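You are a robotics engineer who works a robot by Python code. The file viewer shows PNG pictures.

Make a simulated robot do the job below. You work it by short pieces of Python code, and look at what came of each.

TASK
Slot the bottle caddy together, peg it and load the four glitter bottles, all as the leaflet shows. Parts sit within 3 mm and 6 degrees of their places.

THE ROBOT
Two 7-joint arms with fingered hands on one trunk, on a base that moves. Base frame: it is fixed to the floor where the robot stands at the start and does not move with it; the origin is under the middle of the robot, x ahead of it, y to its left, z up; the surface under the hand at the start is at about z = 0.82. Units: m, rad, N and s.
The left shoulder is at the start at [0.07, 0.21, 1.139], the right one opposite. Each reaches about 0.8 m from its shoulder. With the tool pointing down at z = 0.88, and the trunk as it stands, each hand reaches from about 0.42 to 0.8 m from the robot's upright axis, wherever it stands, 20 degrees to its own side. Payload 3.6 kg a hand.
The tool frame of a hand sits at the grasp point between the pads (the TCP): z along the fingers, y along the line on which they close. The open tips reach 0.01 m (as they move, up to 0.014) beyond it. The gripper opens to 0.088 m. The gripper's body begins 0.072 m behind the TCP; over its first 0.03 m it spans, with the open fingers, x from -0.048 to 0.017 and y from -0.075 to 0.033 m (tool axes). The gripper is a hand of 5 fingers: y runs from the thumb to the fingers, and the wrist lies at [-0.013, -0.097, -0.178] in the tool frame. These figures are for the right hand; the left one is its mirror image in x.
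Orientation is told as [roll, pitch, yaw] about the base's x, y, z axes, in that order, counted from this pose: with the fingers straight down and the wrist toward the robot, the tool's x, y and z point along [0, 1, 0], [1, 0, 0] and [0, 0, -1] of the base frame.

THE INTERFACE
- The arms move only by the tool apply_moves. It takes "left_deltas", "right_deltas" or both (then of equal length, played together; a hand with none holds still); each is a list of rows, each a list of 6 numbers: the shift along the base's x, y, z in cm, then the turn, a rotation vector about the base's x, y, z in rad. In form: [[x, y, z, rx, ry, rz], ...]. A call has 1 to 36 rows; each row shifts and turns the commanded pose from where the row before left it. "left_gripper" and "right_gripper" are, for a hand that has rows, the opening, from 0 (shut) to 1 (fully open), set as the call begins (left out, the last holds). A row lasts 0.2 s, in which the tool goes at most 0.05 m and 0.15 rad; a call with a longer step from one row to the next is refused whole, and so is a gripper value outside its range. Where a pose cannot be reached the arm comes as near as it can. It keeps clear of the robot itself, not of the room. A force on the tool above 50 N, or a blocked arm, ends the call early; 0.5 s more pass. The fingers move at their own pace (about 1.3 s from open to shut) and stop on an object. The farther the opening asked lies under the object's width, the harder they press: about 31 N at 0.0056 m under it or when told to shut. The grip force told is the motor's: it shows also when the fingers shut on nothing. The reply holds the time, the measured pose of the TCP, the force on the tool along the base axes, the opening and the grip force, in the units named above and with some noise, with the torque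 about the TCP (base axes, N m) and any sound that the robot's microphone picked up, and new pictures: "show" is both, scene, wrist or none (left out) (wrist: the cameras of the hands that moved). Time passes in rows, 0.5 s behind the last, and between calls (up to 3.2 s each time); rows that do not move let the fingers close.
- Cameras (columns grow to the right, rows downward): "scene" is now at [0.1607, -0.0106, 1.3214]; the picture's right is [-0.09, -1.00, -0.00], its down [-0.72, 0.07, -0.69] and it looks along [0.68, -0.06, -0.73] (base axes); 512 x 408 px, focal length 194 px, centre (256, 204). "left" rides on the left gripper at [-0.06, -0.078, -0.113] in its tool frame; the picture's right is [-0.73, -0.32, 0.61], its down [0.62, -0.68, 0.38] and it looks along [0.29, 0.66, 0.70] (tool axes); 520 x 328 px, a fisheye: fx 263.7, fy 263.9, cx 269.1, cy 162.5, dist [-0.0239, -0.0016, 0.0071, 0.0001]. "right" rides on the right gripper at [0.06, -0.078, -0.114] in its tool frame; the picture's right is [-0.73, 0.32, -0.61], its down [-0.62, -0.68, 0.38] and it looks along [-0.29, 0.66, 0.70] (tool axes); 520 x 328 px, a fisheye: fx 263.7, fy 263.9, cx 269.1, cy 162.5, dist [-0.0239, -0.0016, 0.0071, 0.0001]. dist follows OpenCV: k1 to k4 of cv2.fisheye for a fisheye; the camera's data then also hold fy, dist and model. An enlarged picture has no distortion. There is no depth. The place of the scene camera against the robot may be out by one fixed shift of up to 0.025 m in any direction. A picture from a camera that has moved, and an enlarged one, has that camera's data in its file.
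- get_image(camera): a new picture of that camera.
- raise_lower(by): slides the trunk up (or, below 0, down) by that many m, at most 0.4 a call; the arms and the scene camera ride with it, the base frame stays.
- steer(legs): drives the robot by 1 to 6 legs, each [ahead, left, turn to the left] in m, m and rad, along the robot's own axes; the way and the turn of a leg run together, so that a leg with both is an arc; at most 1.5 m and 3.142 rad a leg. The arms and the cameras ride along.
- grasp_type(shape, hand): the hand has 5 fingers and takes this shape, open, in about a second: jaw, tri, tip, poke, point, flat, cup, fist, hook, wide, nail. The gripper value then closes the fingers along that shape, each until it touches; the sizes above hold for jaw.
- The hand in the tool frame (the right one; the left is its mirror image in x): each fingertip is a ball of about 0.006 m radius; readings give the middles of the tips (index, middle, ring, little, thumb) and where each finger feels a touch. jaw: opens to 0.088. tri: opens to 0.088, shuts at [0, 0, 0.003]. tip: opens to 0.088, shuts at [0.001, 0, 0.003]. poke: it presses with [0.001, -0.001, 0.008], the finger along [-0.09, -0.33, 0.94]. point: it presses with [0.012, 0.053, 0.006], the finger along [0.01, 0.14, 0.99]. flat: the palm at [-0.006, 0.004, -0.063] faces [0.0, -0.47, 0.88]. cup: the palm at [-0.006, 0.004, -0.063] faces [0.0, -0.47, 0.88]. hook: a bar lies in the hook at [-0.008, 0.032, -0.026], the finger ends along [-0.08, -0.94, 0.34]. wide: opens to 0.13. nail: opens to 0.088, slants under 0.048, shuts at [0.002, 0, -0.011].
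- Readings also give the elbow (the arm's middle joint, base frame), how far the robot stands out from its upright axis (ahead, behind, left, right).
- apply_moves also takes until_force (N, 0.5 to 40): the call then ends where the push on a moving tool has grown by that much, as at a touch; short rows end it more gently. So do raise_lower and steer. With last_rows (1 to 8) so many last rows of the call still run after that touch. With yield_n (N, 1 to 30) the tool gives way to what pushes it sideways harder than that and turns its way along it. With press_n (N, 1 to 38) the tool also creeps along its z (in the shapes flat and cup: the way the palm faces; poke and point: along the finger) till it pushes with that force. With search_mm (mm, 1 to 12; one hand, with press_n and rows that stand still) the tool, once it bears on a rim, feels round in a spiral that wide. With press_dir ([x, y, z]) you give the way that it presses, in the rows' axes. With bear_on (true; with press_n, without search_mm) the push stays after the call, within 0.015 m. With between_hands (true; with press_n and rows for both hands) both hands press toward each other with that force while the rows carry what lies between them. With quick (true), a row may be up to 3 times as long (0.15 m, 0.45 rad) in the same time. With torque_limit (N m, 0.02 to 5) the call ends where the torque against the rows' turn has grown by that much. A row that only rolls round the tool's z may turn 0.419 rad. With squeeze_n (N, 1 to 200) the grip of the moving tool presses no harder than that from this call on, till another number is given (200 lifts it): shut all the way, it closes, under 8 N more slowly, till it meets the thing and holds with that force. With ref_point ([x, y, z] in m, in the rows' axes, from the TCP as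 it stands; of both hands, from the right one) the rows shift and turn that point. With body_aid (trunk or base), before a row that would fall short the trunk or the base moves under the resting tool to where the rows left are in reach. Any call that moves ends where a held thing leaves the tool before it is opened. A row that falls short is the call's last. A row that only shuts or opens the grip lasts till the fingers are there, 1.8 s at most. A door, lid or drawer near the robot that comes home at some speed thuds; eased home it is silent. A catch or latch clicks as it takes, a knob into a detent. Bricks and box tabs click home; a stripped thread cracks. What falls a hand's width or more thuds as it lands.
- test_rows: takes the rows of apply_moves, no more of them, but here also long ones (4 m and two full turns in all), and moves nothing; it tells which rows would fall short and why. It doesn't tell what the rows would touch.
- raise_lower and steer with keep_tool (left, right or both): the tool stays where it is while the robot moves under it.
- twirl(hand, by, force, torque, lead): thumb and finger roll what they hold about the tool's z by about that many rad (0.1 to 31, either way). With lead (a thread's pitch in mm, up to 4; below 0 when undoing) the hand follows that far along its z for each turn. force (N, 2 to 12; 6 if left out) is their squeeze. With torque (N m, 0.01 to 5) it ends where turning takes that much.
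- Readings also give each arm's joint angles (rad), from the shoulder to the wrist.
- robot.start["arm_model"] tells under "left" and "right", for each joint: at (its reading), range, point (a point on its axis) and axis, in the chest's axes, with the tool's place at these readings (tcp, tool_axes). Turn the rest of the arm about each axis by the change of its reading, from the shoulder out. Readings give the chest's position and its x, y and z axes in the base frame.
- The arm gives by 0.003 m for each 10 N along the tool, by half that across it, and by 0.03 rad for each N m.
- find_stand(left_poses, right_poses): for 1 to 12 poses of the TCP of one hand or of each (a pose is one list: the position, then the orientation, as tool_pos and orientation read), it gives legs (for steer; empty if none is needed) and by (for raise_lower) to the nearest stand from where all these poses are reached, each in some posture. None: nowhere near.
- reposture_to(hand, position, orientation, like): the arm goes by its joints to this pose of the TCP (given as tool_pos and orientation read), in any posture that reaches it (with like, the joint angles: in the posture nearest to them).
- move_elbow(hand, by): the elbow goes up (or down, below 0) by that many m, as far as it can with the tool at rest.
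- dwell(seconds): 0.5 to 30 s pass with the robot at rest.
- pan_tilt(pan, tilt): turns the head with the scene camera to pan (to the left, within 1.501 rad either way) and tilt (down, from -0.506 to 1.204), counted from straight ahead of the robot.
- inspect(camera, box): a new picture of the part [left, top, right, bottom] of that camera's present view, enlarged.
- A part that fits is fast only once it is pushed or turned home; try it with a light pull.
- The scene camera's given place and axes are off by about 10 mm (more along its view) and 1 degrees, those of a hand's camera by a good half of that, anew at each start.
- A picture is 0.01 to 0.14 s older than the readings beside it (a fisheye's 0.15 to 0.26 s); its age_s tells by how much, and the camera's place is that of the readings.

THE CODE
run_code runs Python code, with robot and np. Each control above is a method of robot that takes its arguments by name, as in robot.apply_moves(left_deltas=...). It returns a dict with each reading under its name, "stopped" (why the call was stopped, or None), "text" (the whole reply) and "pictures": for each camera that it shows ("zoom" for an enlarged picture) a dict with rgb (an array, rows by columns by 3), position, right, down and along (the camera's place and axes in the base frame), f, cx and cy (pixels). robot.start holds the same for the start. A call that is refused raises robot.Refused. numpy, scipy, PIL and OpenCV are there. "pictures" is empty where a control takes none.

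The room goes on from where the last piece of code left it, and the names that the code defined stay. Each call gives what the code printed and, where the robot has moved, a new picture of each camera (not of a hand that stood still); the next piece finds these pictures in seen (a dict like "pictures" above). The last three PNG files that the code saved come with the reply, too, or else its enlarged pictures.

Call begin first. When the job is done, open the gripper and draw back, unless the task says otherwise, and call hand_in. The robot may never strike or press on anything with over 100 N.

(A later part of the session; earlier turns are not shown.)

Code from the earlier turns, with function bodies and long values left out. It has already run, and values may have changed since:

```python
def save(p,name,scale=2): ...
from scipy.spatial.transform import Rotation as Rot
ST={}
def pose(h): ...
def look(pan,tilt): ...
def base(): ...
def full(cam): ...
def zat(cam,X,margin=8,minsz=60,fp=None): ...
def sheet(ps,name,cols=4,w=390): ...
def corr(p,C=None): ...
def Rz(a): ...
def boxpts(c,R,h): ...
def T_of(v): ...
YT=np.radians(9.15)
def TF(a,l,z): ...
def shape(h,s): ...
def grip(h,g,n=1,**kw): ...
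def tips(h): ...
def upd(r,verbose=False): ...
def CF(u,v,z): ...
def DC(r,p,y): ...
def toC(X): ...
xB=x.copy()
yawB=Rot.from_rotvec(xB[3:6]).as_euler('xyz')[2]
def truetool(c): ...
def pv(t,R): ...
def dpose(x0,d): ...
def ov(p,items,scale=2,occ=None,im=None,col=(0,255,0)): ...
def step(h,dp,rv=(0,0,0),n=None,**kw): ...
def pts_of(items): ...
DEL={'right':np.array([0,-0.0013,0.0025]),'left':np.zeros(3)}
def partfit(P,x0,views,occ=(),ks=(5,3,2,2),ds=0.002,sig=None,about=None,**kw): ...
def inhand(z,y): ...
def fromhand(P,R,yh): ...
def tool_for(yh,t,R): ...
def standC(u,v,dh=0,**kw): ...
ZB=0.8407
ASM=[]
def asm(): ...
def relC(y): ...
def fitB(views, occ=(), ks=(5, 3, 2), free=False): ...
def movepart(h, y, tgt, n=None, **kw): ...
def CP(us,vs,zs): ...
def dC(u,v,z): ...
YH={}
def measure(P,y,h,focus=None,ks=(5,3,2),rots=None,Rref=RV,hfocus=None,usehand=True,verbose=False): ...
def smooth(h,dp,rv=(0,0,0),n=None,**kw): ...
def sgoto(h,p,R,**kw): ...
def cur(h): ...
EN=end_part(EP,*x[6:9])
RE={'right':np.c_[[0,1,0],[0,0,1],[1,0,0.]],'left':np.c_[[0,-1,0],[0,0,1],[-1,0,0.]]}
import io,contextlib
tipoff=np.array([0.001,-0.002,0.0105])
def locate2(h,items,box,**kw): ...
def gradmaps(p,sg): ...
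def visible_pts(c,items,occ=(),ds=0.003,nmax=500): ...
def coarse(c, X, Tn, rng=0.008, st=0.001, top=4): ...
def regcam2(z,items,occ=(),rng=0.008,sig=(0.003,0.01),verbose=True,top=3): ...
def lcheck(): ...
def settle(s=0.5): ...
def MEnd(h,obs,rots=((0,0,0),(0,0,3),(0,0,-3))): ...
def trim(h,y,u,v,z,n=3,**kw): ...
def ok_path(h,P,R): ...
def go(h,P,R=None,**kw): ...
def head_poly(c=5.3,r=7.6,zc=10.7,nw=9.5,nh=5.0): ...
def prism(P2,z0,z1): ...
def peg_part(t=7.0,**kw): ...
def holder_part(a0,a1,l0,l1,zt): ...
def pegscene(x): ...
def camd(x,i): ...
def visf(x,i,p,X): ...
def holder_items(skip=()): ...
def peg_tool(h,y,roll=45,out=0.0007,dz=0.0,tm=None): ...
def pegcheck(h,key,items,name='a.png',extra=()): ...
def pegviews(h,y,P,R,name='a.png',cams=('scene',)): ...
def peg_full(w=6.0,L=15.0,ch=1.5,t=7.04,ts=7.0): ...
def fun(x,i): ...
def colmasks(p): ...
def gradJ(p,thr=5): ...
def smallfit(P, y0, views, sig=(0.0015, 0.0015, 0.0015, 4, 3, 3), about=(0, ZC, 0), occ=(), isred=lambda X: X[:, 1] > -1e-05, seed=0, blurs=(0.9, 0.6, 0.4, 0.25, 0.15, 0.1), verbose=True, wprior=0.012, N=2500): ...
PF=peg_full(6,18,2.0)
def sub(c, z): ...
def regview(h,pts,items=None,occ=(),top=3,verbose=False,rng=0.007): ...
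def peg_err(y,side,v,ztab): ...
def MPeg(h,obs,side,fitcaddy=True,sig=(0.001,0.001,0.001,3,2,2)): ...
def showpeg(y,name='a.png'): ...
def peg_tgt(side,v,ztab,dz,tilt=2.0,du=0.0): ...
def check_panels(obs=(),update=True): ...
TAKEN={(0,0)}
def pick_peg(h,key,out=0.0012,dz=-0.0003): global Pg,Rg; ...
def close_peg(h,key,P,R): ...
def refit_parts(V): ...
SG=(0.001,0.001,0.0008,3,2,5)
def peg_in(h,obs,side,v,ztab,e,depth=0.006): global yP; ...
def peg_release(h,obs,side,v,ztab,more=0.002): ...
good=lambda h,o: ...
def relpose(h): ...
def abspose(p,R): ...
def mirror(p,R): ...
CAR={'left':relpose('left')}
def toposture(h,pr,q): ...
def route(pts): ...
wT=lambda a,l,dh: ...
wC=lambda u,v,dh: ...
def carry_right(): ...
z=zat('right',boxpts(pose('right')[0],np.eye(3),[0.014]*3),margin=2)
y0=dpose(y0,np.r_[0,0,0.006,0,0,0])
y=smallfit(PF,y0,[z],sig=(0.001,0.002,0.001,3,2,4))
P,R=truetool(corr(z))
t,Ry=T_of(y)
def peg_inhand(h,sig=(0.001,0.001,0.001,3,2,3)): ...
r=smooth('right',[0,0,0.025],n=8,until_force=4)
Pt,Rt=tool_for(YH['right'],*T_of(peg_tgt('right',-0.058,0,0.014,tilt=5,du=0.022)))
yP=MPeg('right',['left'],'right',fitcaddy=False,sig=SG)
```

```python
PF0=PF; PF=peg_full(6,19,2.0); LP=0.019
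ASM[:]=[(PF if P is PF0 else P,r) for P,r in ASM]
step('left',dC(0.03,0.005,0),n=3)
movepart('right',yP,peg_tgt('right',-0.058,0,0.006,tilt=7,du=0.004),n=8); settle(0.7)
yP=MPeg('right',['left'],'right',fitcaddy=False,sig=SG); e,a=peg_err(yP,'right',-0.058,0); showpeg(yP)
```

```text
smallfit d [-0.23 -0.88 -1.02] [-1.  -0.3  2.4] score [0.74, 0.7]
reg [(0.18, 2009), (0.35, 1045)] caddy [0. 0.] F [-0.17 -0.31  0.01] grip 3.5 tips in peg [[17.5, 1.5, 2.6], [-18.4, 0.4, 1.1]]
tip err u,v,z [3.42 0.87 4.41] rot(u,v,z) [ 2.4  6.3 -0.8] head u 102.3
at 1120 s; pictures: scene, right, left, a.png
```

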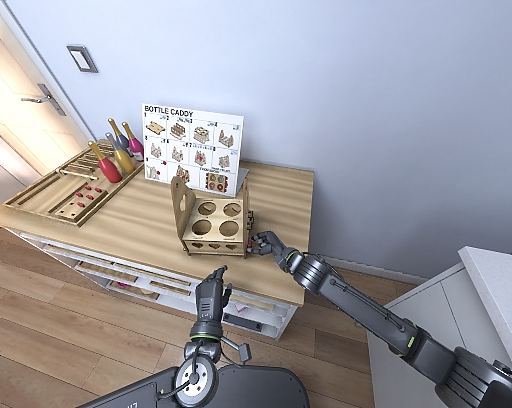

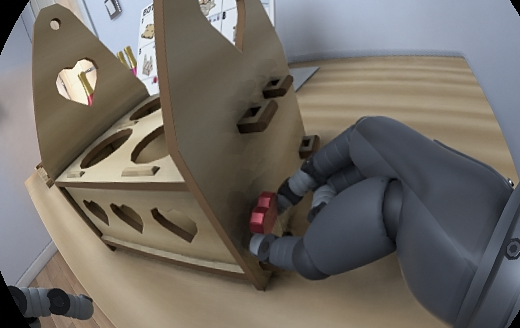

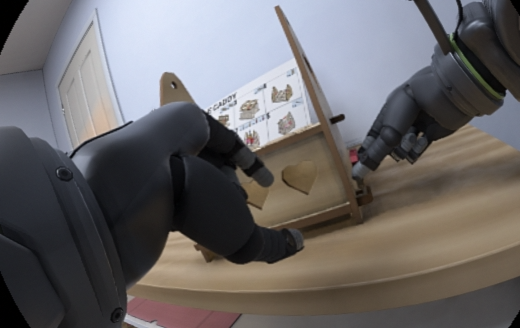

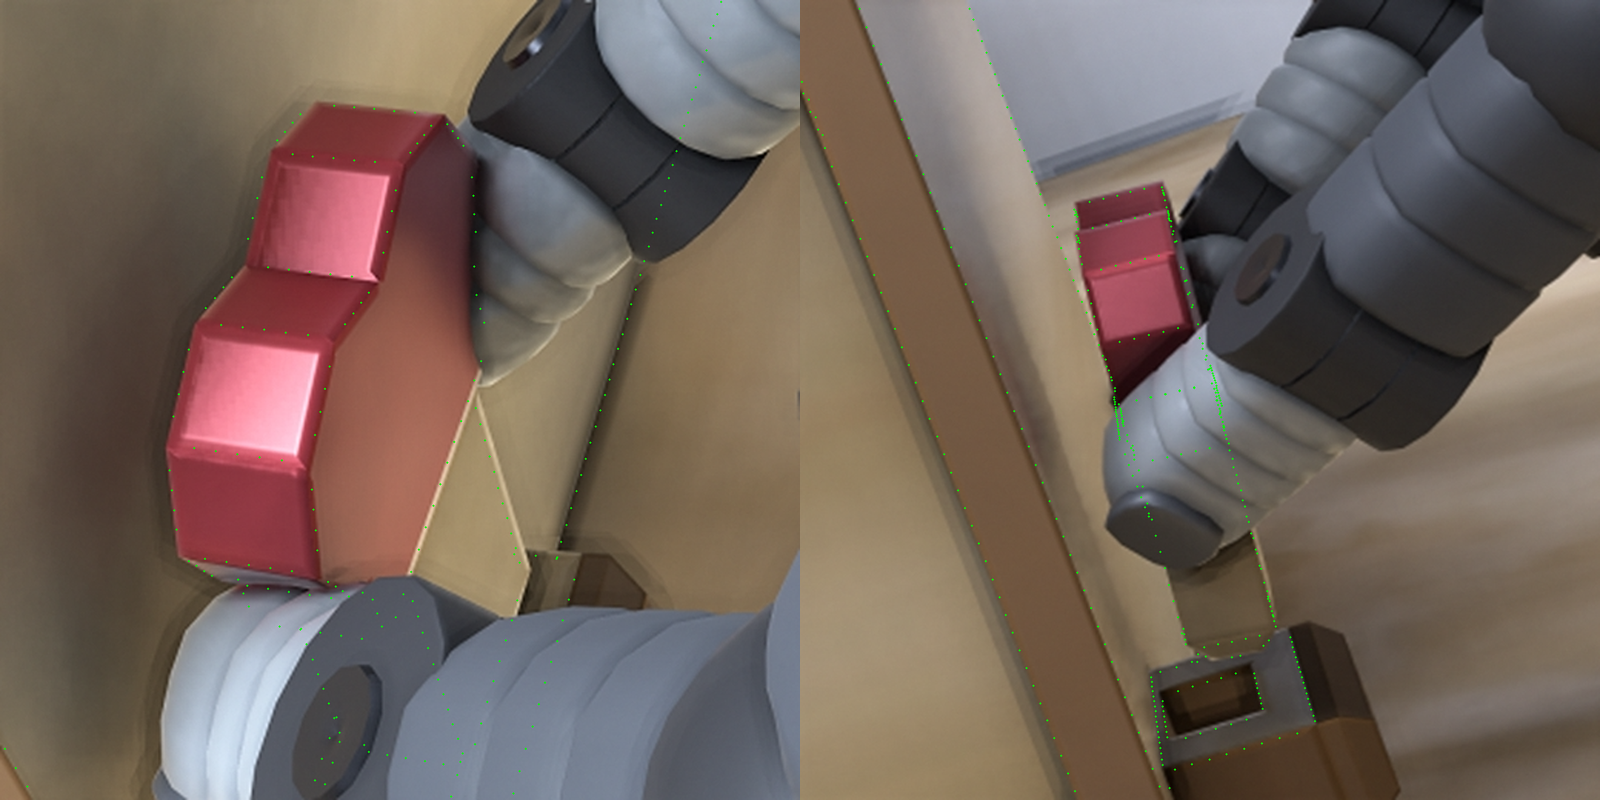

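```python
def peg_in(h,obs,side,v,ztab,e,depth=0.006,du=0.0005):
    global yP
    s=1 if side=='right' else -1; o=np.array([s*du,0,0])
    for k in range(4):
        step(h,-dC(*(e-o-[0,0,0.003])),n=3); settle(0.7)
        yP=MPeg(h,obs,side,fitcaddy=False,sig=SG); e,a=peg_err(yP,side,v,ztab)
        if abs(e[0]-o[0])<0.0007 and abs(e[1])<0.0009: break
    else: showpeg(yP); raise Exception('not centred')
    r=step(h,-dC((e-o)[0]*0.5,e[1]*0.5,0)+[0,0,-0.0015],n=2,until_force=3)
    r=step(h,[0,0,-(e[2]-0.0015+depth)],n=8,until_force=3); print(r['stopped']); settle(0.6)
    yP=MPeg(h,obs,side,fitcaddy=False,sig=SG); e,a=peg_err(yP,side,v,ztab); showpeg(yP); return e,a
e,a=peg_in('right',['left'],'right',-0.058,0,e)
```

```text
smallfit d [ 1.03 -0.58 -0.25] [ 0.  -0.7 -0.2] score [0.69, 0.62]
reg [(0.3, 2001), (0.4, 1052)] caddy [0. 0.] F [ 1.8  -0.47  0.26] grip 2.9 tips in peg [[16.5, 2.1, 2.6], [-19.4, 0.9, 1.6]]
tip err u,v,z [1.39 1.43 2.74] rot(u,v,z) [ 2.1  6.4 -1.3] head u 100.3
smallfit d [ 0.39 -0.1   0.01] [-0.9  1.4  0.1] score [0.69, 0.65]
reg [(0.31, 2005), (0.43, 1119)] caddy [0. 0.] F [2.13 0.17 0.57] grip 2.8 tips in peg [[16.1, 2.1, 2.9], [-19.9, 1.0, 0.9]]
tip err u,v,z [1.43 0.44 2.71] rot(u,v,z) [2.2 5.5 0.3] head u 99.9
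smallfit d [-0.35  0.66  0.21] [ 0.2  0.5 -0.2] score [0.7, 0.69]
reg [(0.32, 2024), (0.39, 830)] caddy [0. 0.] F [ 1.5   0.04 -0.7 ] grip 2.8 tips in peg [[16.4, 1.5, 2.9], [-19.5, 0.3, 0.6]]
tip err u,v,z [1.22 0.07 3.38] rot(u,v,z) [2.  5.8 1. ] head u 99.8
smallfit d [0.01 0.32 0.07] [ 0.2 -0.1 -1.1] score [0.71, 0.69]
reg [(0.32, 1978), (0.38, 811)] caddy [0. 0.] F [ 2.11 -0.14  0.04] grip 3.0 tips in peg [[16.6, 1.5, 2.8], [-19.3, -0.4, 0.6]]
tip err u,v,z [ 1.16 -0.39  3.26] rot(u,v,z) [1.  6.  1.1] head u 99.9
  >> stopped in row 8 (right hand): the force on the tool changed by as much as was asked
stopped in row 8 (right hand): the force on the tool changed by as much as was asked; the commanded pose now lies on the row's line, as far along as the tool got
smallfit d [-0.9  -0.41  0.34] [ 3.3 -0.7 -0.1] score [0.61, 0.59]
reg [(0.33, 1940), (0.41, 810)] caddy [0. 0.] F [1.17 0.37 0.2 ] grip 2.9 tips in peg [[17.5, 2.1, 2.8], [-18.4, 0.0, 1.1]]
tip err u,v,z [-0.08 -0.12 -3.38] rot(u,v,z) [0.7 9.3 0.8] head u 100.3
at 1130 s; pictures: scene, right, a.png
```

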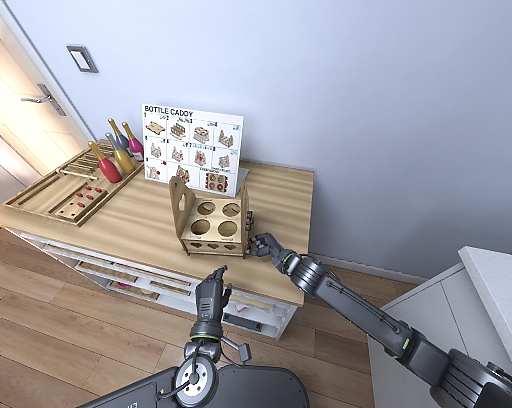

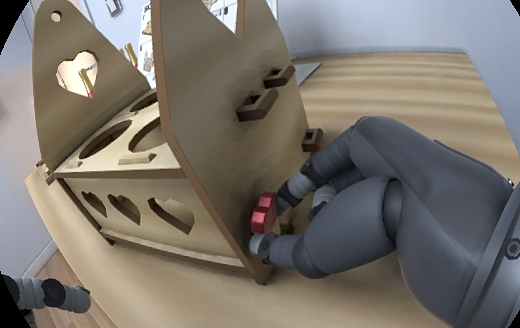

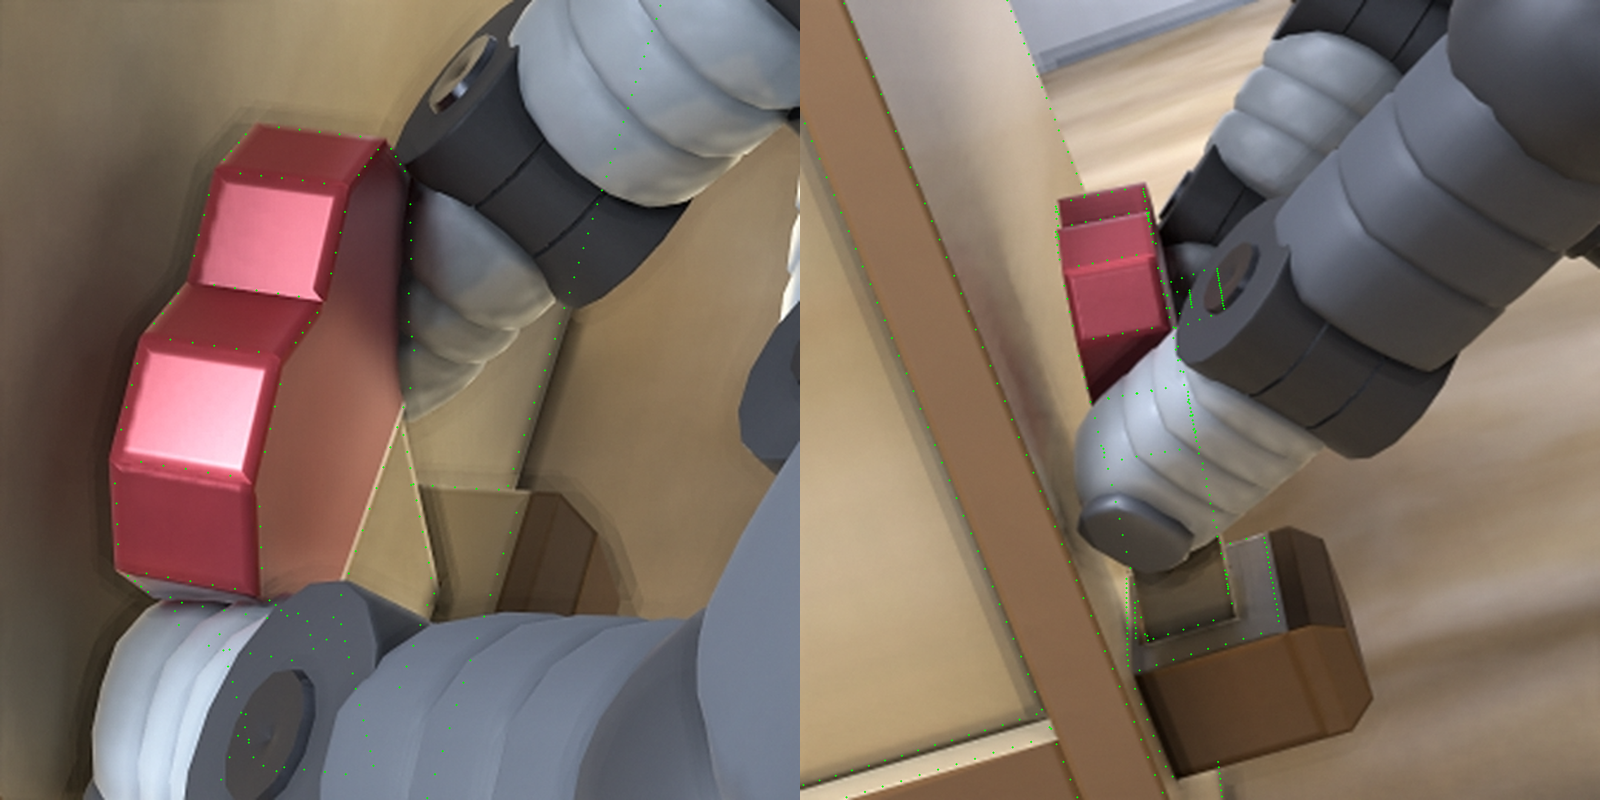

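```python
r=step('right',dC(-0.0003,0,-0.0025),n=5,until_force=4); print(r['stopped']); settle(0.6)
yP=MPeg('right',['left'],'right',fitcaddy=True,sig=SG); e,a=peg_err(yP,'right',-0.058,0); pts=pts_of([(PF,yP)]); Z=[MPeg.v[1]]
if e[2]<-0.0045:
    for g in(0.22,0.27,0.32):
        grip('right',g,n=2); Z.append(zat('left',pts,margin=6,minsz=50)); print(ST['right_finger_gap'],ST['right_gripper_force'])
sheet(Z,'a.png',2,700)
```

```text
None
smallfit d [0.02 0.26 0.18] [ 2.9 -1.   1.8] score [0.63, 0.53]
reg [(0.35, 1947), (0.41, 1071)] caddy [-1.2  2.5] F [2.2  0.01 1.21] grip 3.3 tips in peg [[17.3, 1.5, 2.7], [-18.7, 0.4, 1.8]]
tip err u,v,z [-1.18  0.71 -4.88] rot(u,v,z) [ 2.4 12.3 -0.3] head u 100.7
0.0205 0.0
0.0222 0.1
0.0283 0.1
at 1135 s; pictures: scene, right, a.png
```

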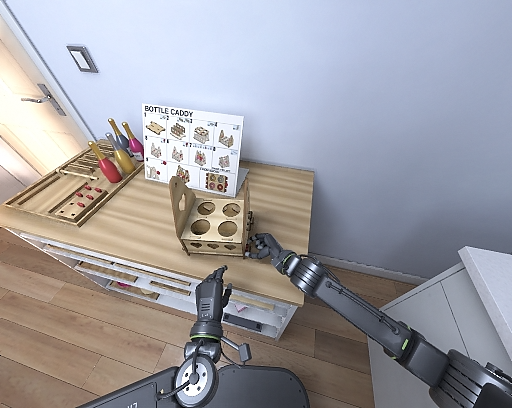

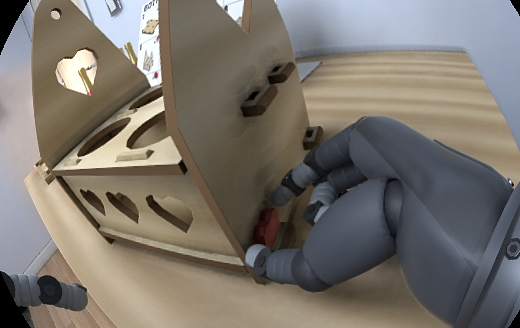

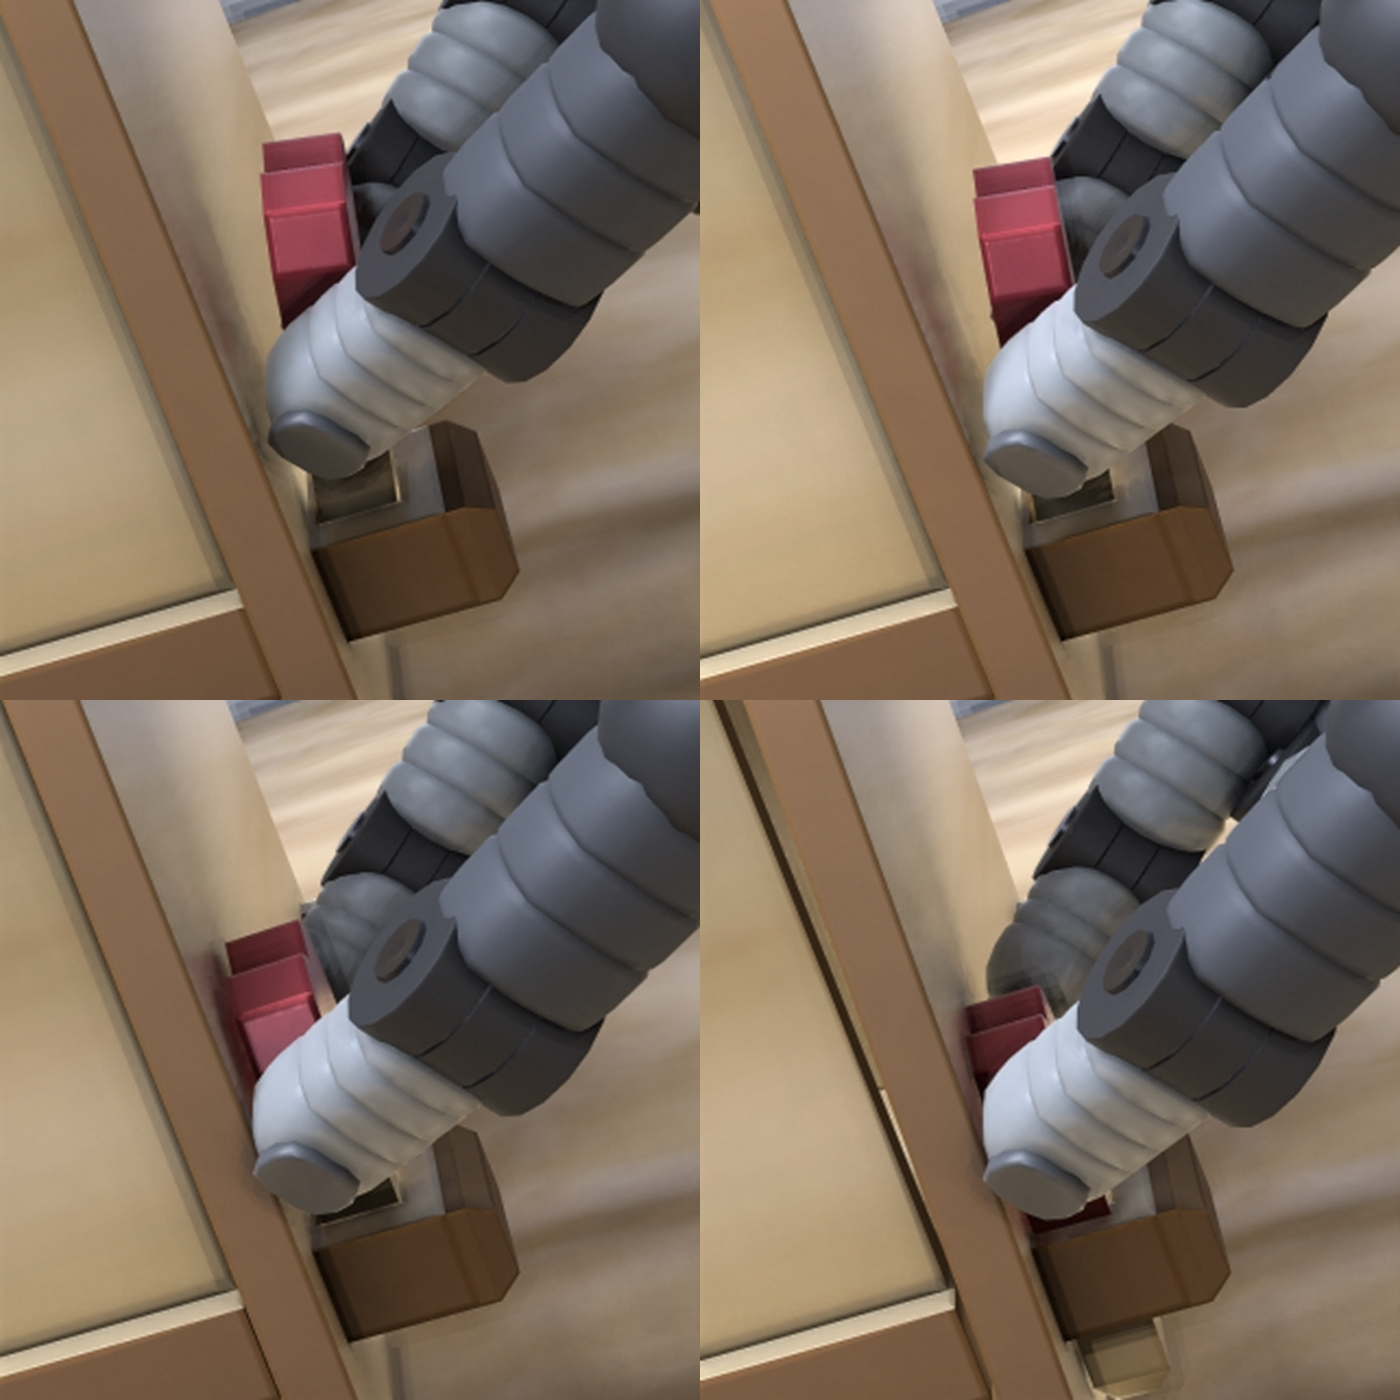

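```python
step('right',dC(0.012,0,0.002),n=4,until_force=3); step('right',dC(0.035,0,0.02),n=3); settle(0.7)
ASM.append((PF,pv([0.0956,-0.058,0.0004],RE['right'])))
zs=zat('scene',pts_of(asm()),margin=2); core=lambda:[a for a in asm() if a[0] is not EN and a[0] is not PF]
sheet([ov(zs,asm()),zat('left',pts_of(asm()),margin=0),zat('right',pts_of(asm()),margin=0),zs],'a.png',2,800)
```

```text
at 1139 s; pictures: scene, right, a.png
```

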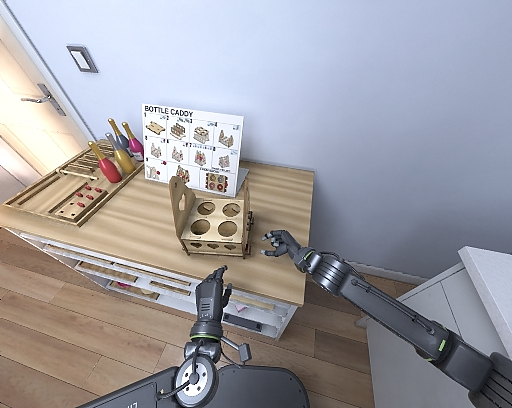

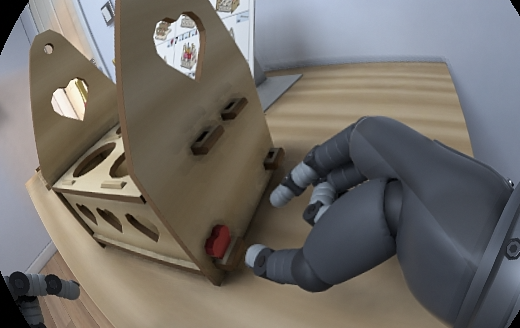

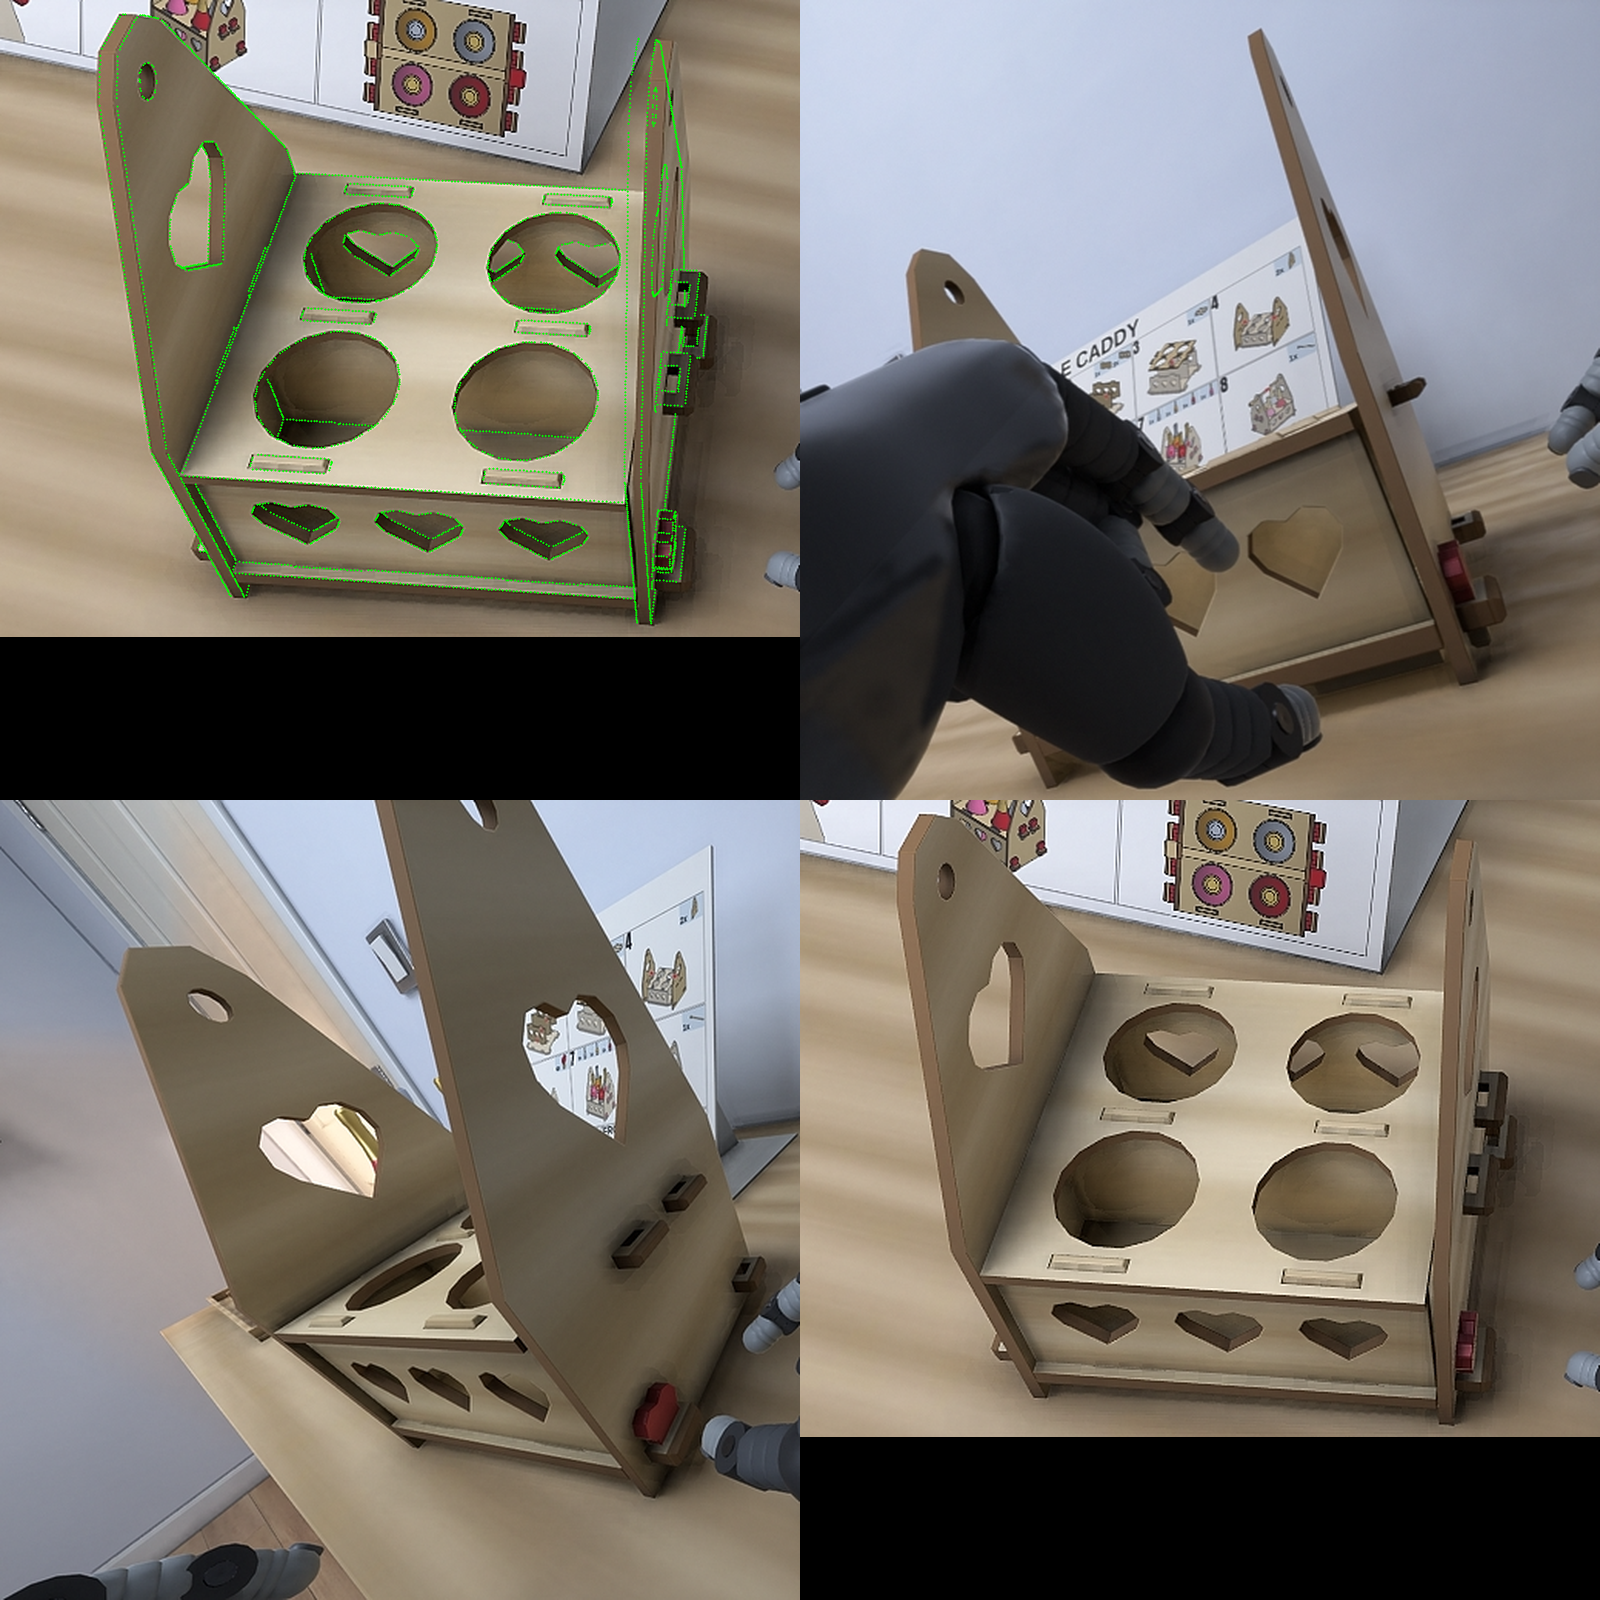

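```python
kR=[k for k,(P,r) in enumerate(ASM) if P is EN and r[0]>0][0]; kL=[k for k,(P,r) in enumerate(ASM) if P is EN and r[0]<0][0]
def setpanel(k,u,tilt):
    side='right' if u>0 else 'left'; ASM[k]=(EN,pv([u,0,-0.0215],Rot.from_rotvec(np.radians([0,tilt,0])).as_matrix()@RE[side]))
def survey(obs,show=True):
    zs=zat('scene',pts_of(asm()),margin=2)
    with contextlib.redirect_stdout(io.StringIO()): fitB([zs])
    V=[zs]+[regview(h,pts_of(asm())) for h in obs]
    with contextlib.redirect_stdout(io.StringIO()): refit_parts(V)
    refit_parts(V); print([round(c['med'],2) for c in V[1:]]); measure.v=V
    if show: sheet([ov(p,asm()) for p in V],'a.png',2,800)
setpanel(kR,0.0878,1.9); survey(['right','left'])
```

```text
base uvz [ 0.01 -0.    0.76] rot(u,v,z) [-0. -0. -0.]
deck uvz [-0.33  0.2  76.35] rot(u,v,z) [ 0.    0.03 -0.06]
right uvz [ 87.86   0.35 -21.75] rot(u,v,z) [ 0.06  1.8  -0.1 ]
left uvz [-87.74  -0.11 -21.56] rot(u,v,z) [-0.07 -0.45 -0.02]
[0.33, 0.31]
at 1139 s; pictures: a.png
```

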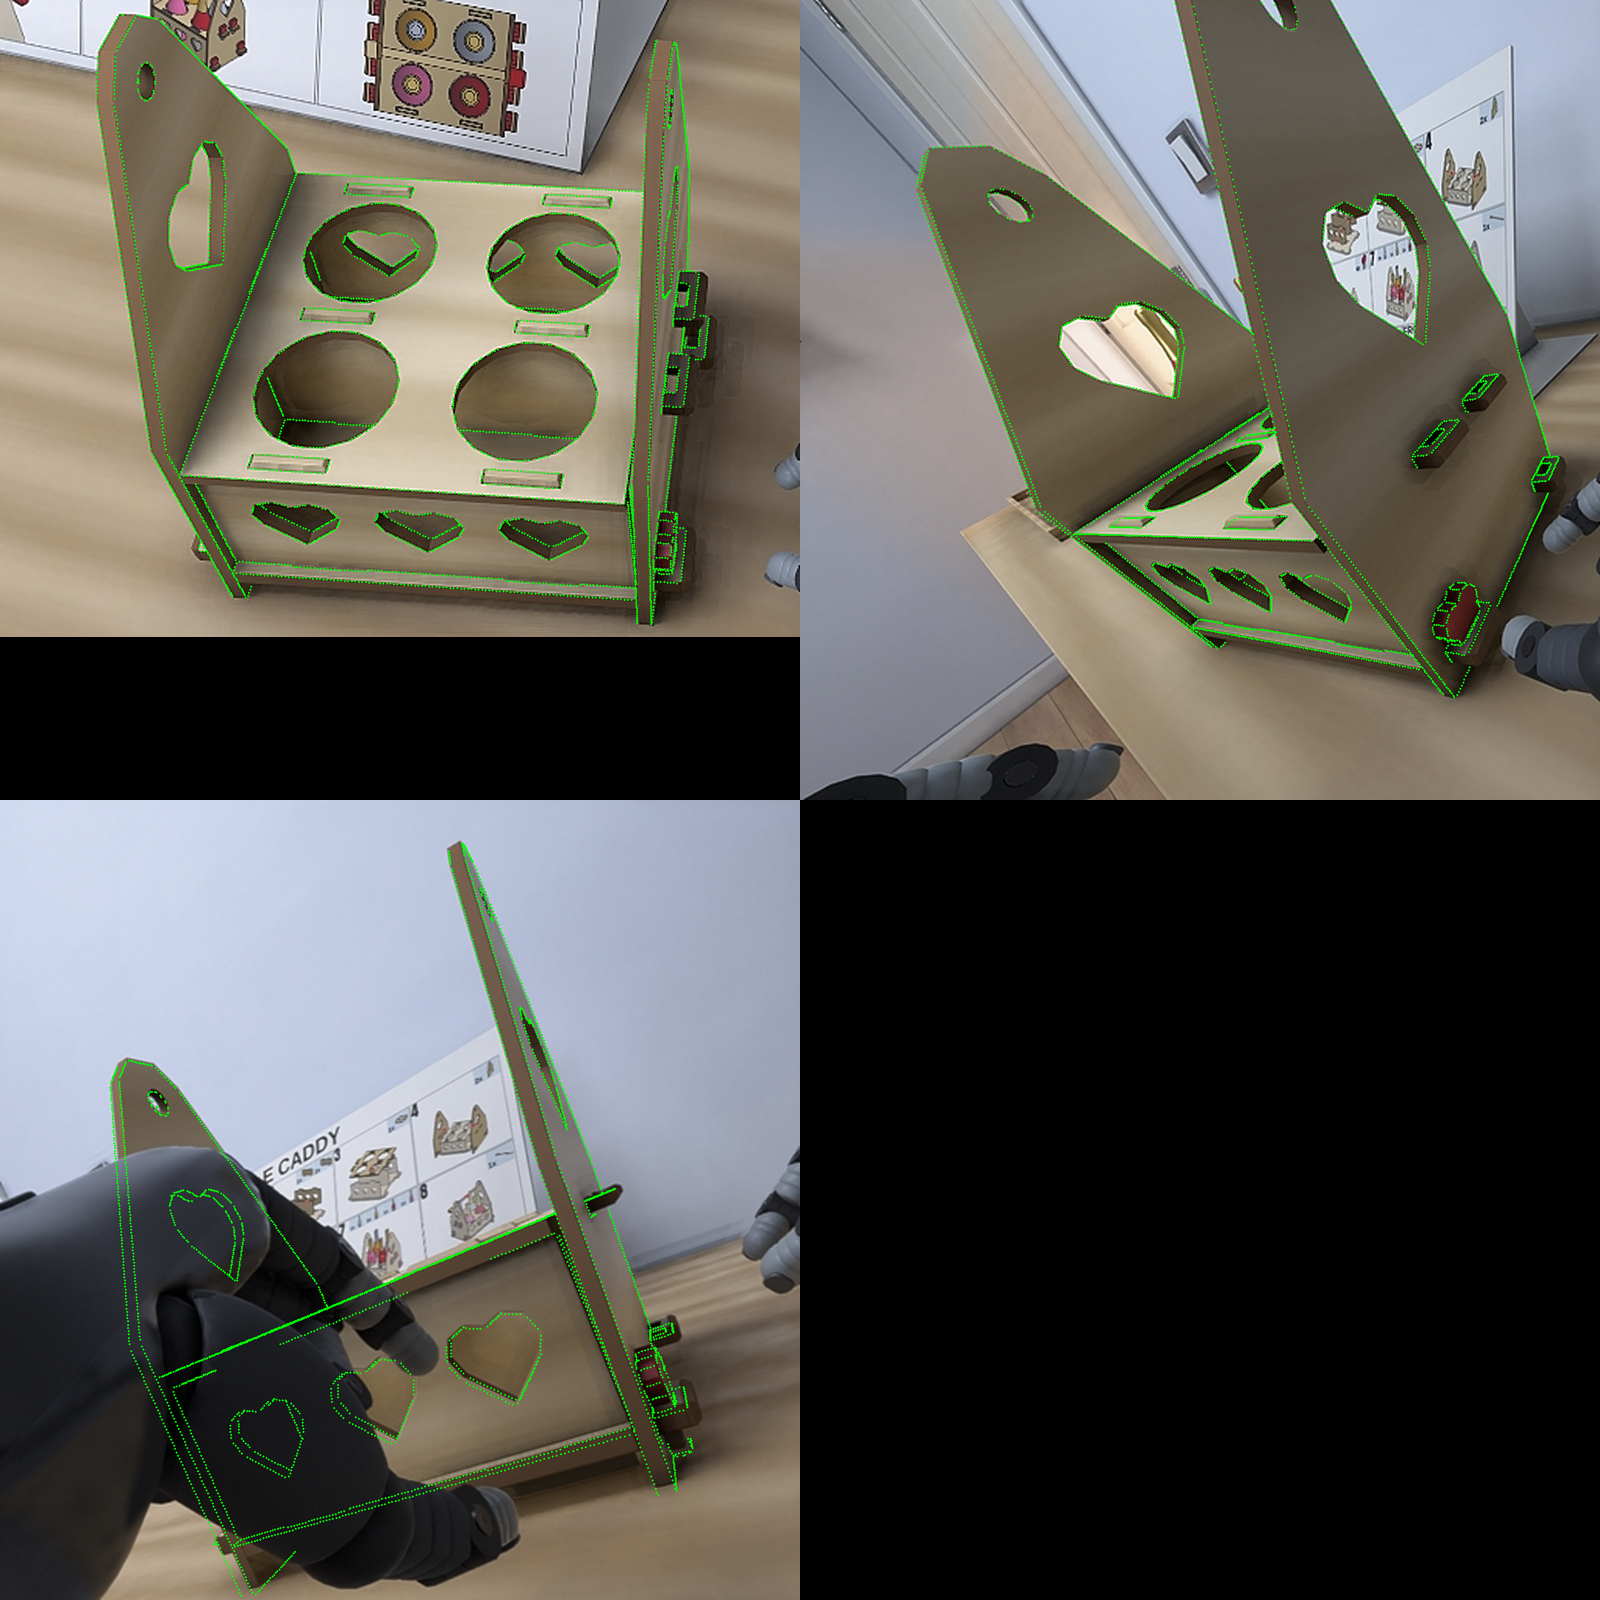

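```python
def push_panel(h,side,z=0.094,v=0.0,over=0.0005):
    s=1 if side=='right' else -1; k=kR if s>0 else kL
    go(h,CF(s*0.16,v,ZB+z+0.01),DC(s*55,0,0),quiet=True); shape(h,'poke'); Rp=DC(s*55,0,0); to=tipoff*[s,1,1]+(DEL[h]-DEL['right'])
    go(h,CF(s*0.112,v,ZB+z)-Rp@to,Rp,quiet=True); settle(0.7)
    c=regview(h,CP([s*0.11,s*0.0],[-0.08,0.08],[-0.02,0.2])); P,R=truetool(c); t=toC(P+R@to)-[0,0,ZB]; print('tip',np.round(t*1e3,1),round(c['med'],2))
    step(h,dC(s*0.099-t[0],v-t[1],z-t[2]),n=4,until_force=3); settle(0.5)
    r=step(h,dC(-s*(0.008+over),0,0),n=10,until_force=3); settle(0.7); print(r['stopped'],np.round(np.array(ST[h+'_mean force'])@Rz(yawB),2))
    setpanel(k,s*0.088,s*0.2)
push_panel('right','right'); survey(['right','left'])
```

```text
tip [111.2   0.8  93.4] 0.21
None [ 2.27  0.63 -0.8 ]
base uvz [-0.01  0.    0.  ] rot(u,v,z) [ 0. -0. -0.]
deck uvz [-0.36 -0.24 76.31] rot(u,v,z) [0.01 0.02 0.03]
right uvz [ 88.65  -0.15 -21.92] rot(u,v,z) [ 0.17 -0.03  0.31]
left uvz [-87.2   -0.64 -21.57] rot(u,v,z) [-0.21 -1.36 -0.06]
[0.39, 0.5]
at 1148 s; pictures: scene, right, a.png
```

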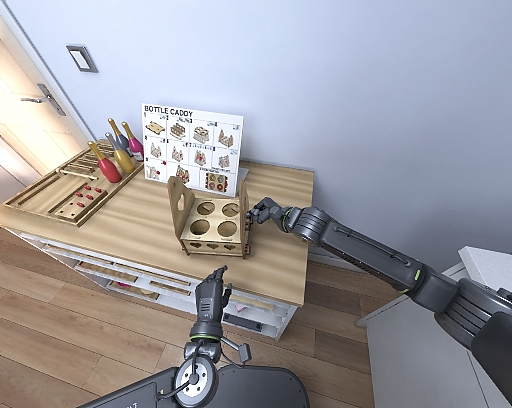

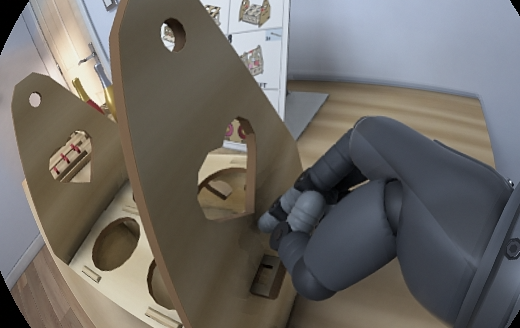

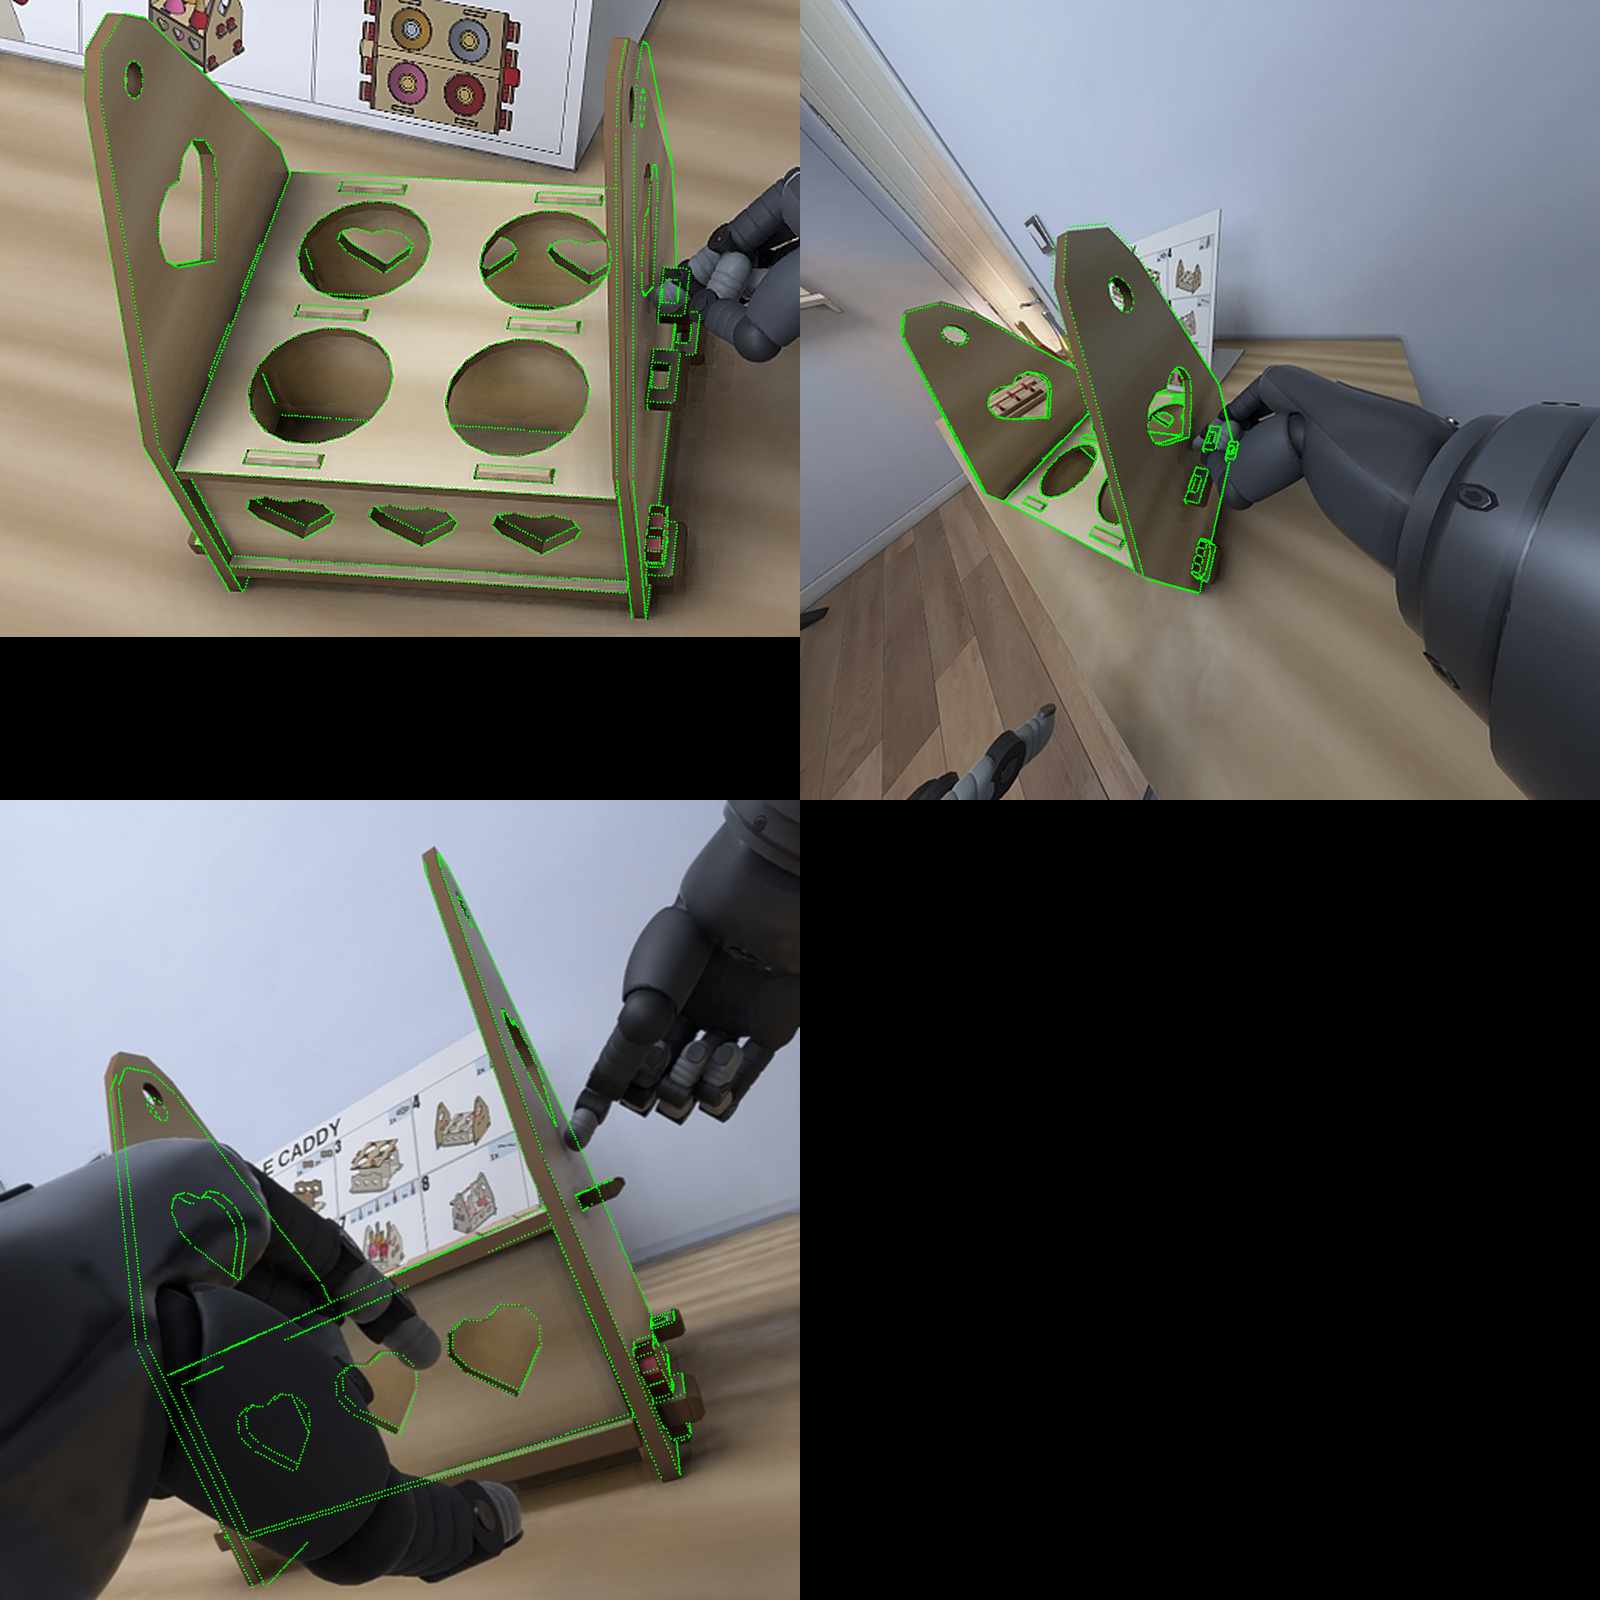

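```python
step('right',dC(0.02,0,0),n=4); go('right',CF(0.2,-0.08,0.95),DC(45,0,0),quiet=True); shape('right','tip'); grip('right',0.42); settle(0.6)
def survey(obs,show=True):
    zs=zat('scene',pts_of(asm()),margin=2); out=io.StringIO()
    with contextlib.redirect_stdout(out):
        fitB([zs])
        for k in(kR,kL):
            s=1 if k==kR else -1; A=asm(); oc=[a for j,a in enumerate(A) if j!=k+1]; best=(-1,None)
            for u,tl in[(0.0887,-0.7),(0.088,0),(0.0877,0.7),(0.0875,1.4),(0.0875,2.1)]:
                setpanel(k,s*u,s*tl); y=partfit(EN,asm()[k+1][1],[zs],occ=oc,ks=(3,2),ds=0.004,sig=[.0003,.0003,.0001,.001,.002,.001])
                if partfit.score>best[0]: best=(partfit.score,y)
            ASM[k]=(EN,relC(best[1]))
        fitB([zs]); V=[zs]+[regview(h,pts_of(asm())) for h in obs]; refit_parts(V)
    refit_parts(V); print([round(c['med'],2) for c in V[1:]],'caddy',xB[:2].round(4),round(np.degrees(yawB),2)); measure.v=V
    if show: sheet([ov(p,asm()) for p in V],'a.png',2,800)
survey(['right','left'])
```

```text
base uvz [ 0.01 -0.    0.18] rot(u,v,z) [-0. -0. -0.]
deck uvz [-0.41 -0.13 76.24] rot(u,v,z) [ 0.    0.03 -0.02]
right uvz [ 89.86  -0.01 -21.48] rot(u,v,z) [-0.02 -1.29  0.04]
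left uvz [-87.43  -0.22 -21.49] rot(u,v,z) [-0.07 -1.26 -0.07]
[0.18, 0.27] caddy [ 0.6953 -0.512 ] -69.71
at 1154 s; pictures: scene, right, a.png
```

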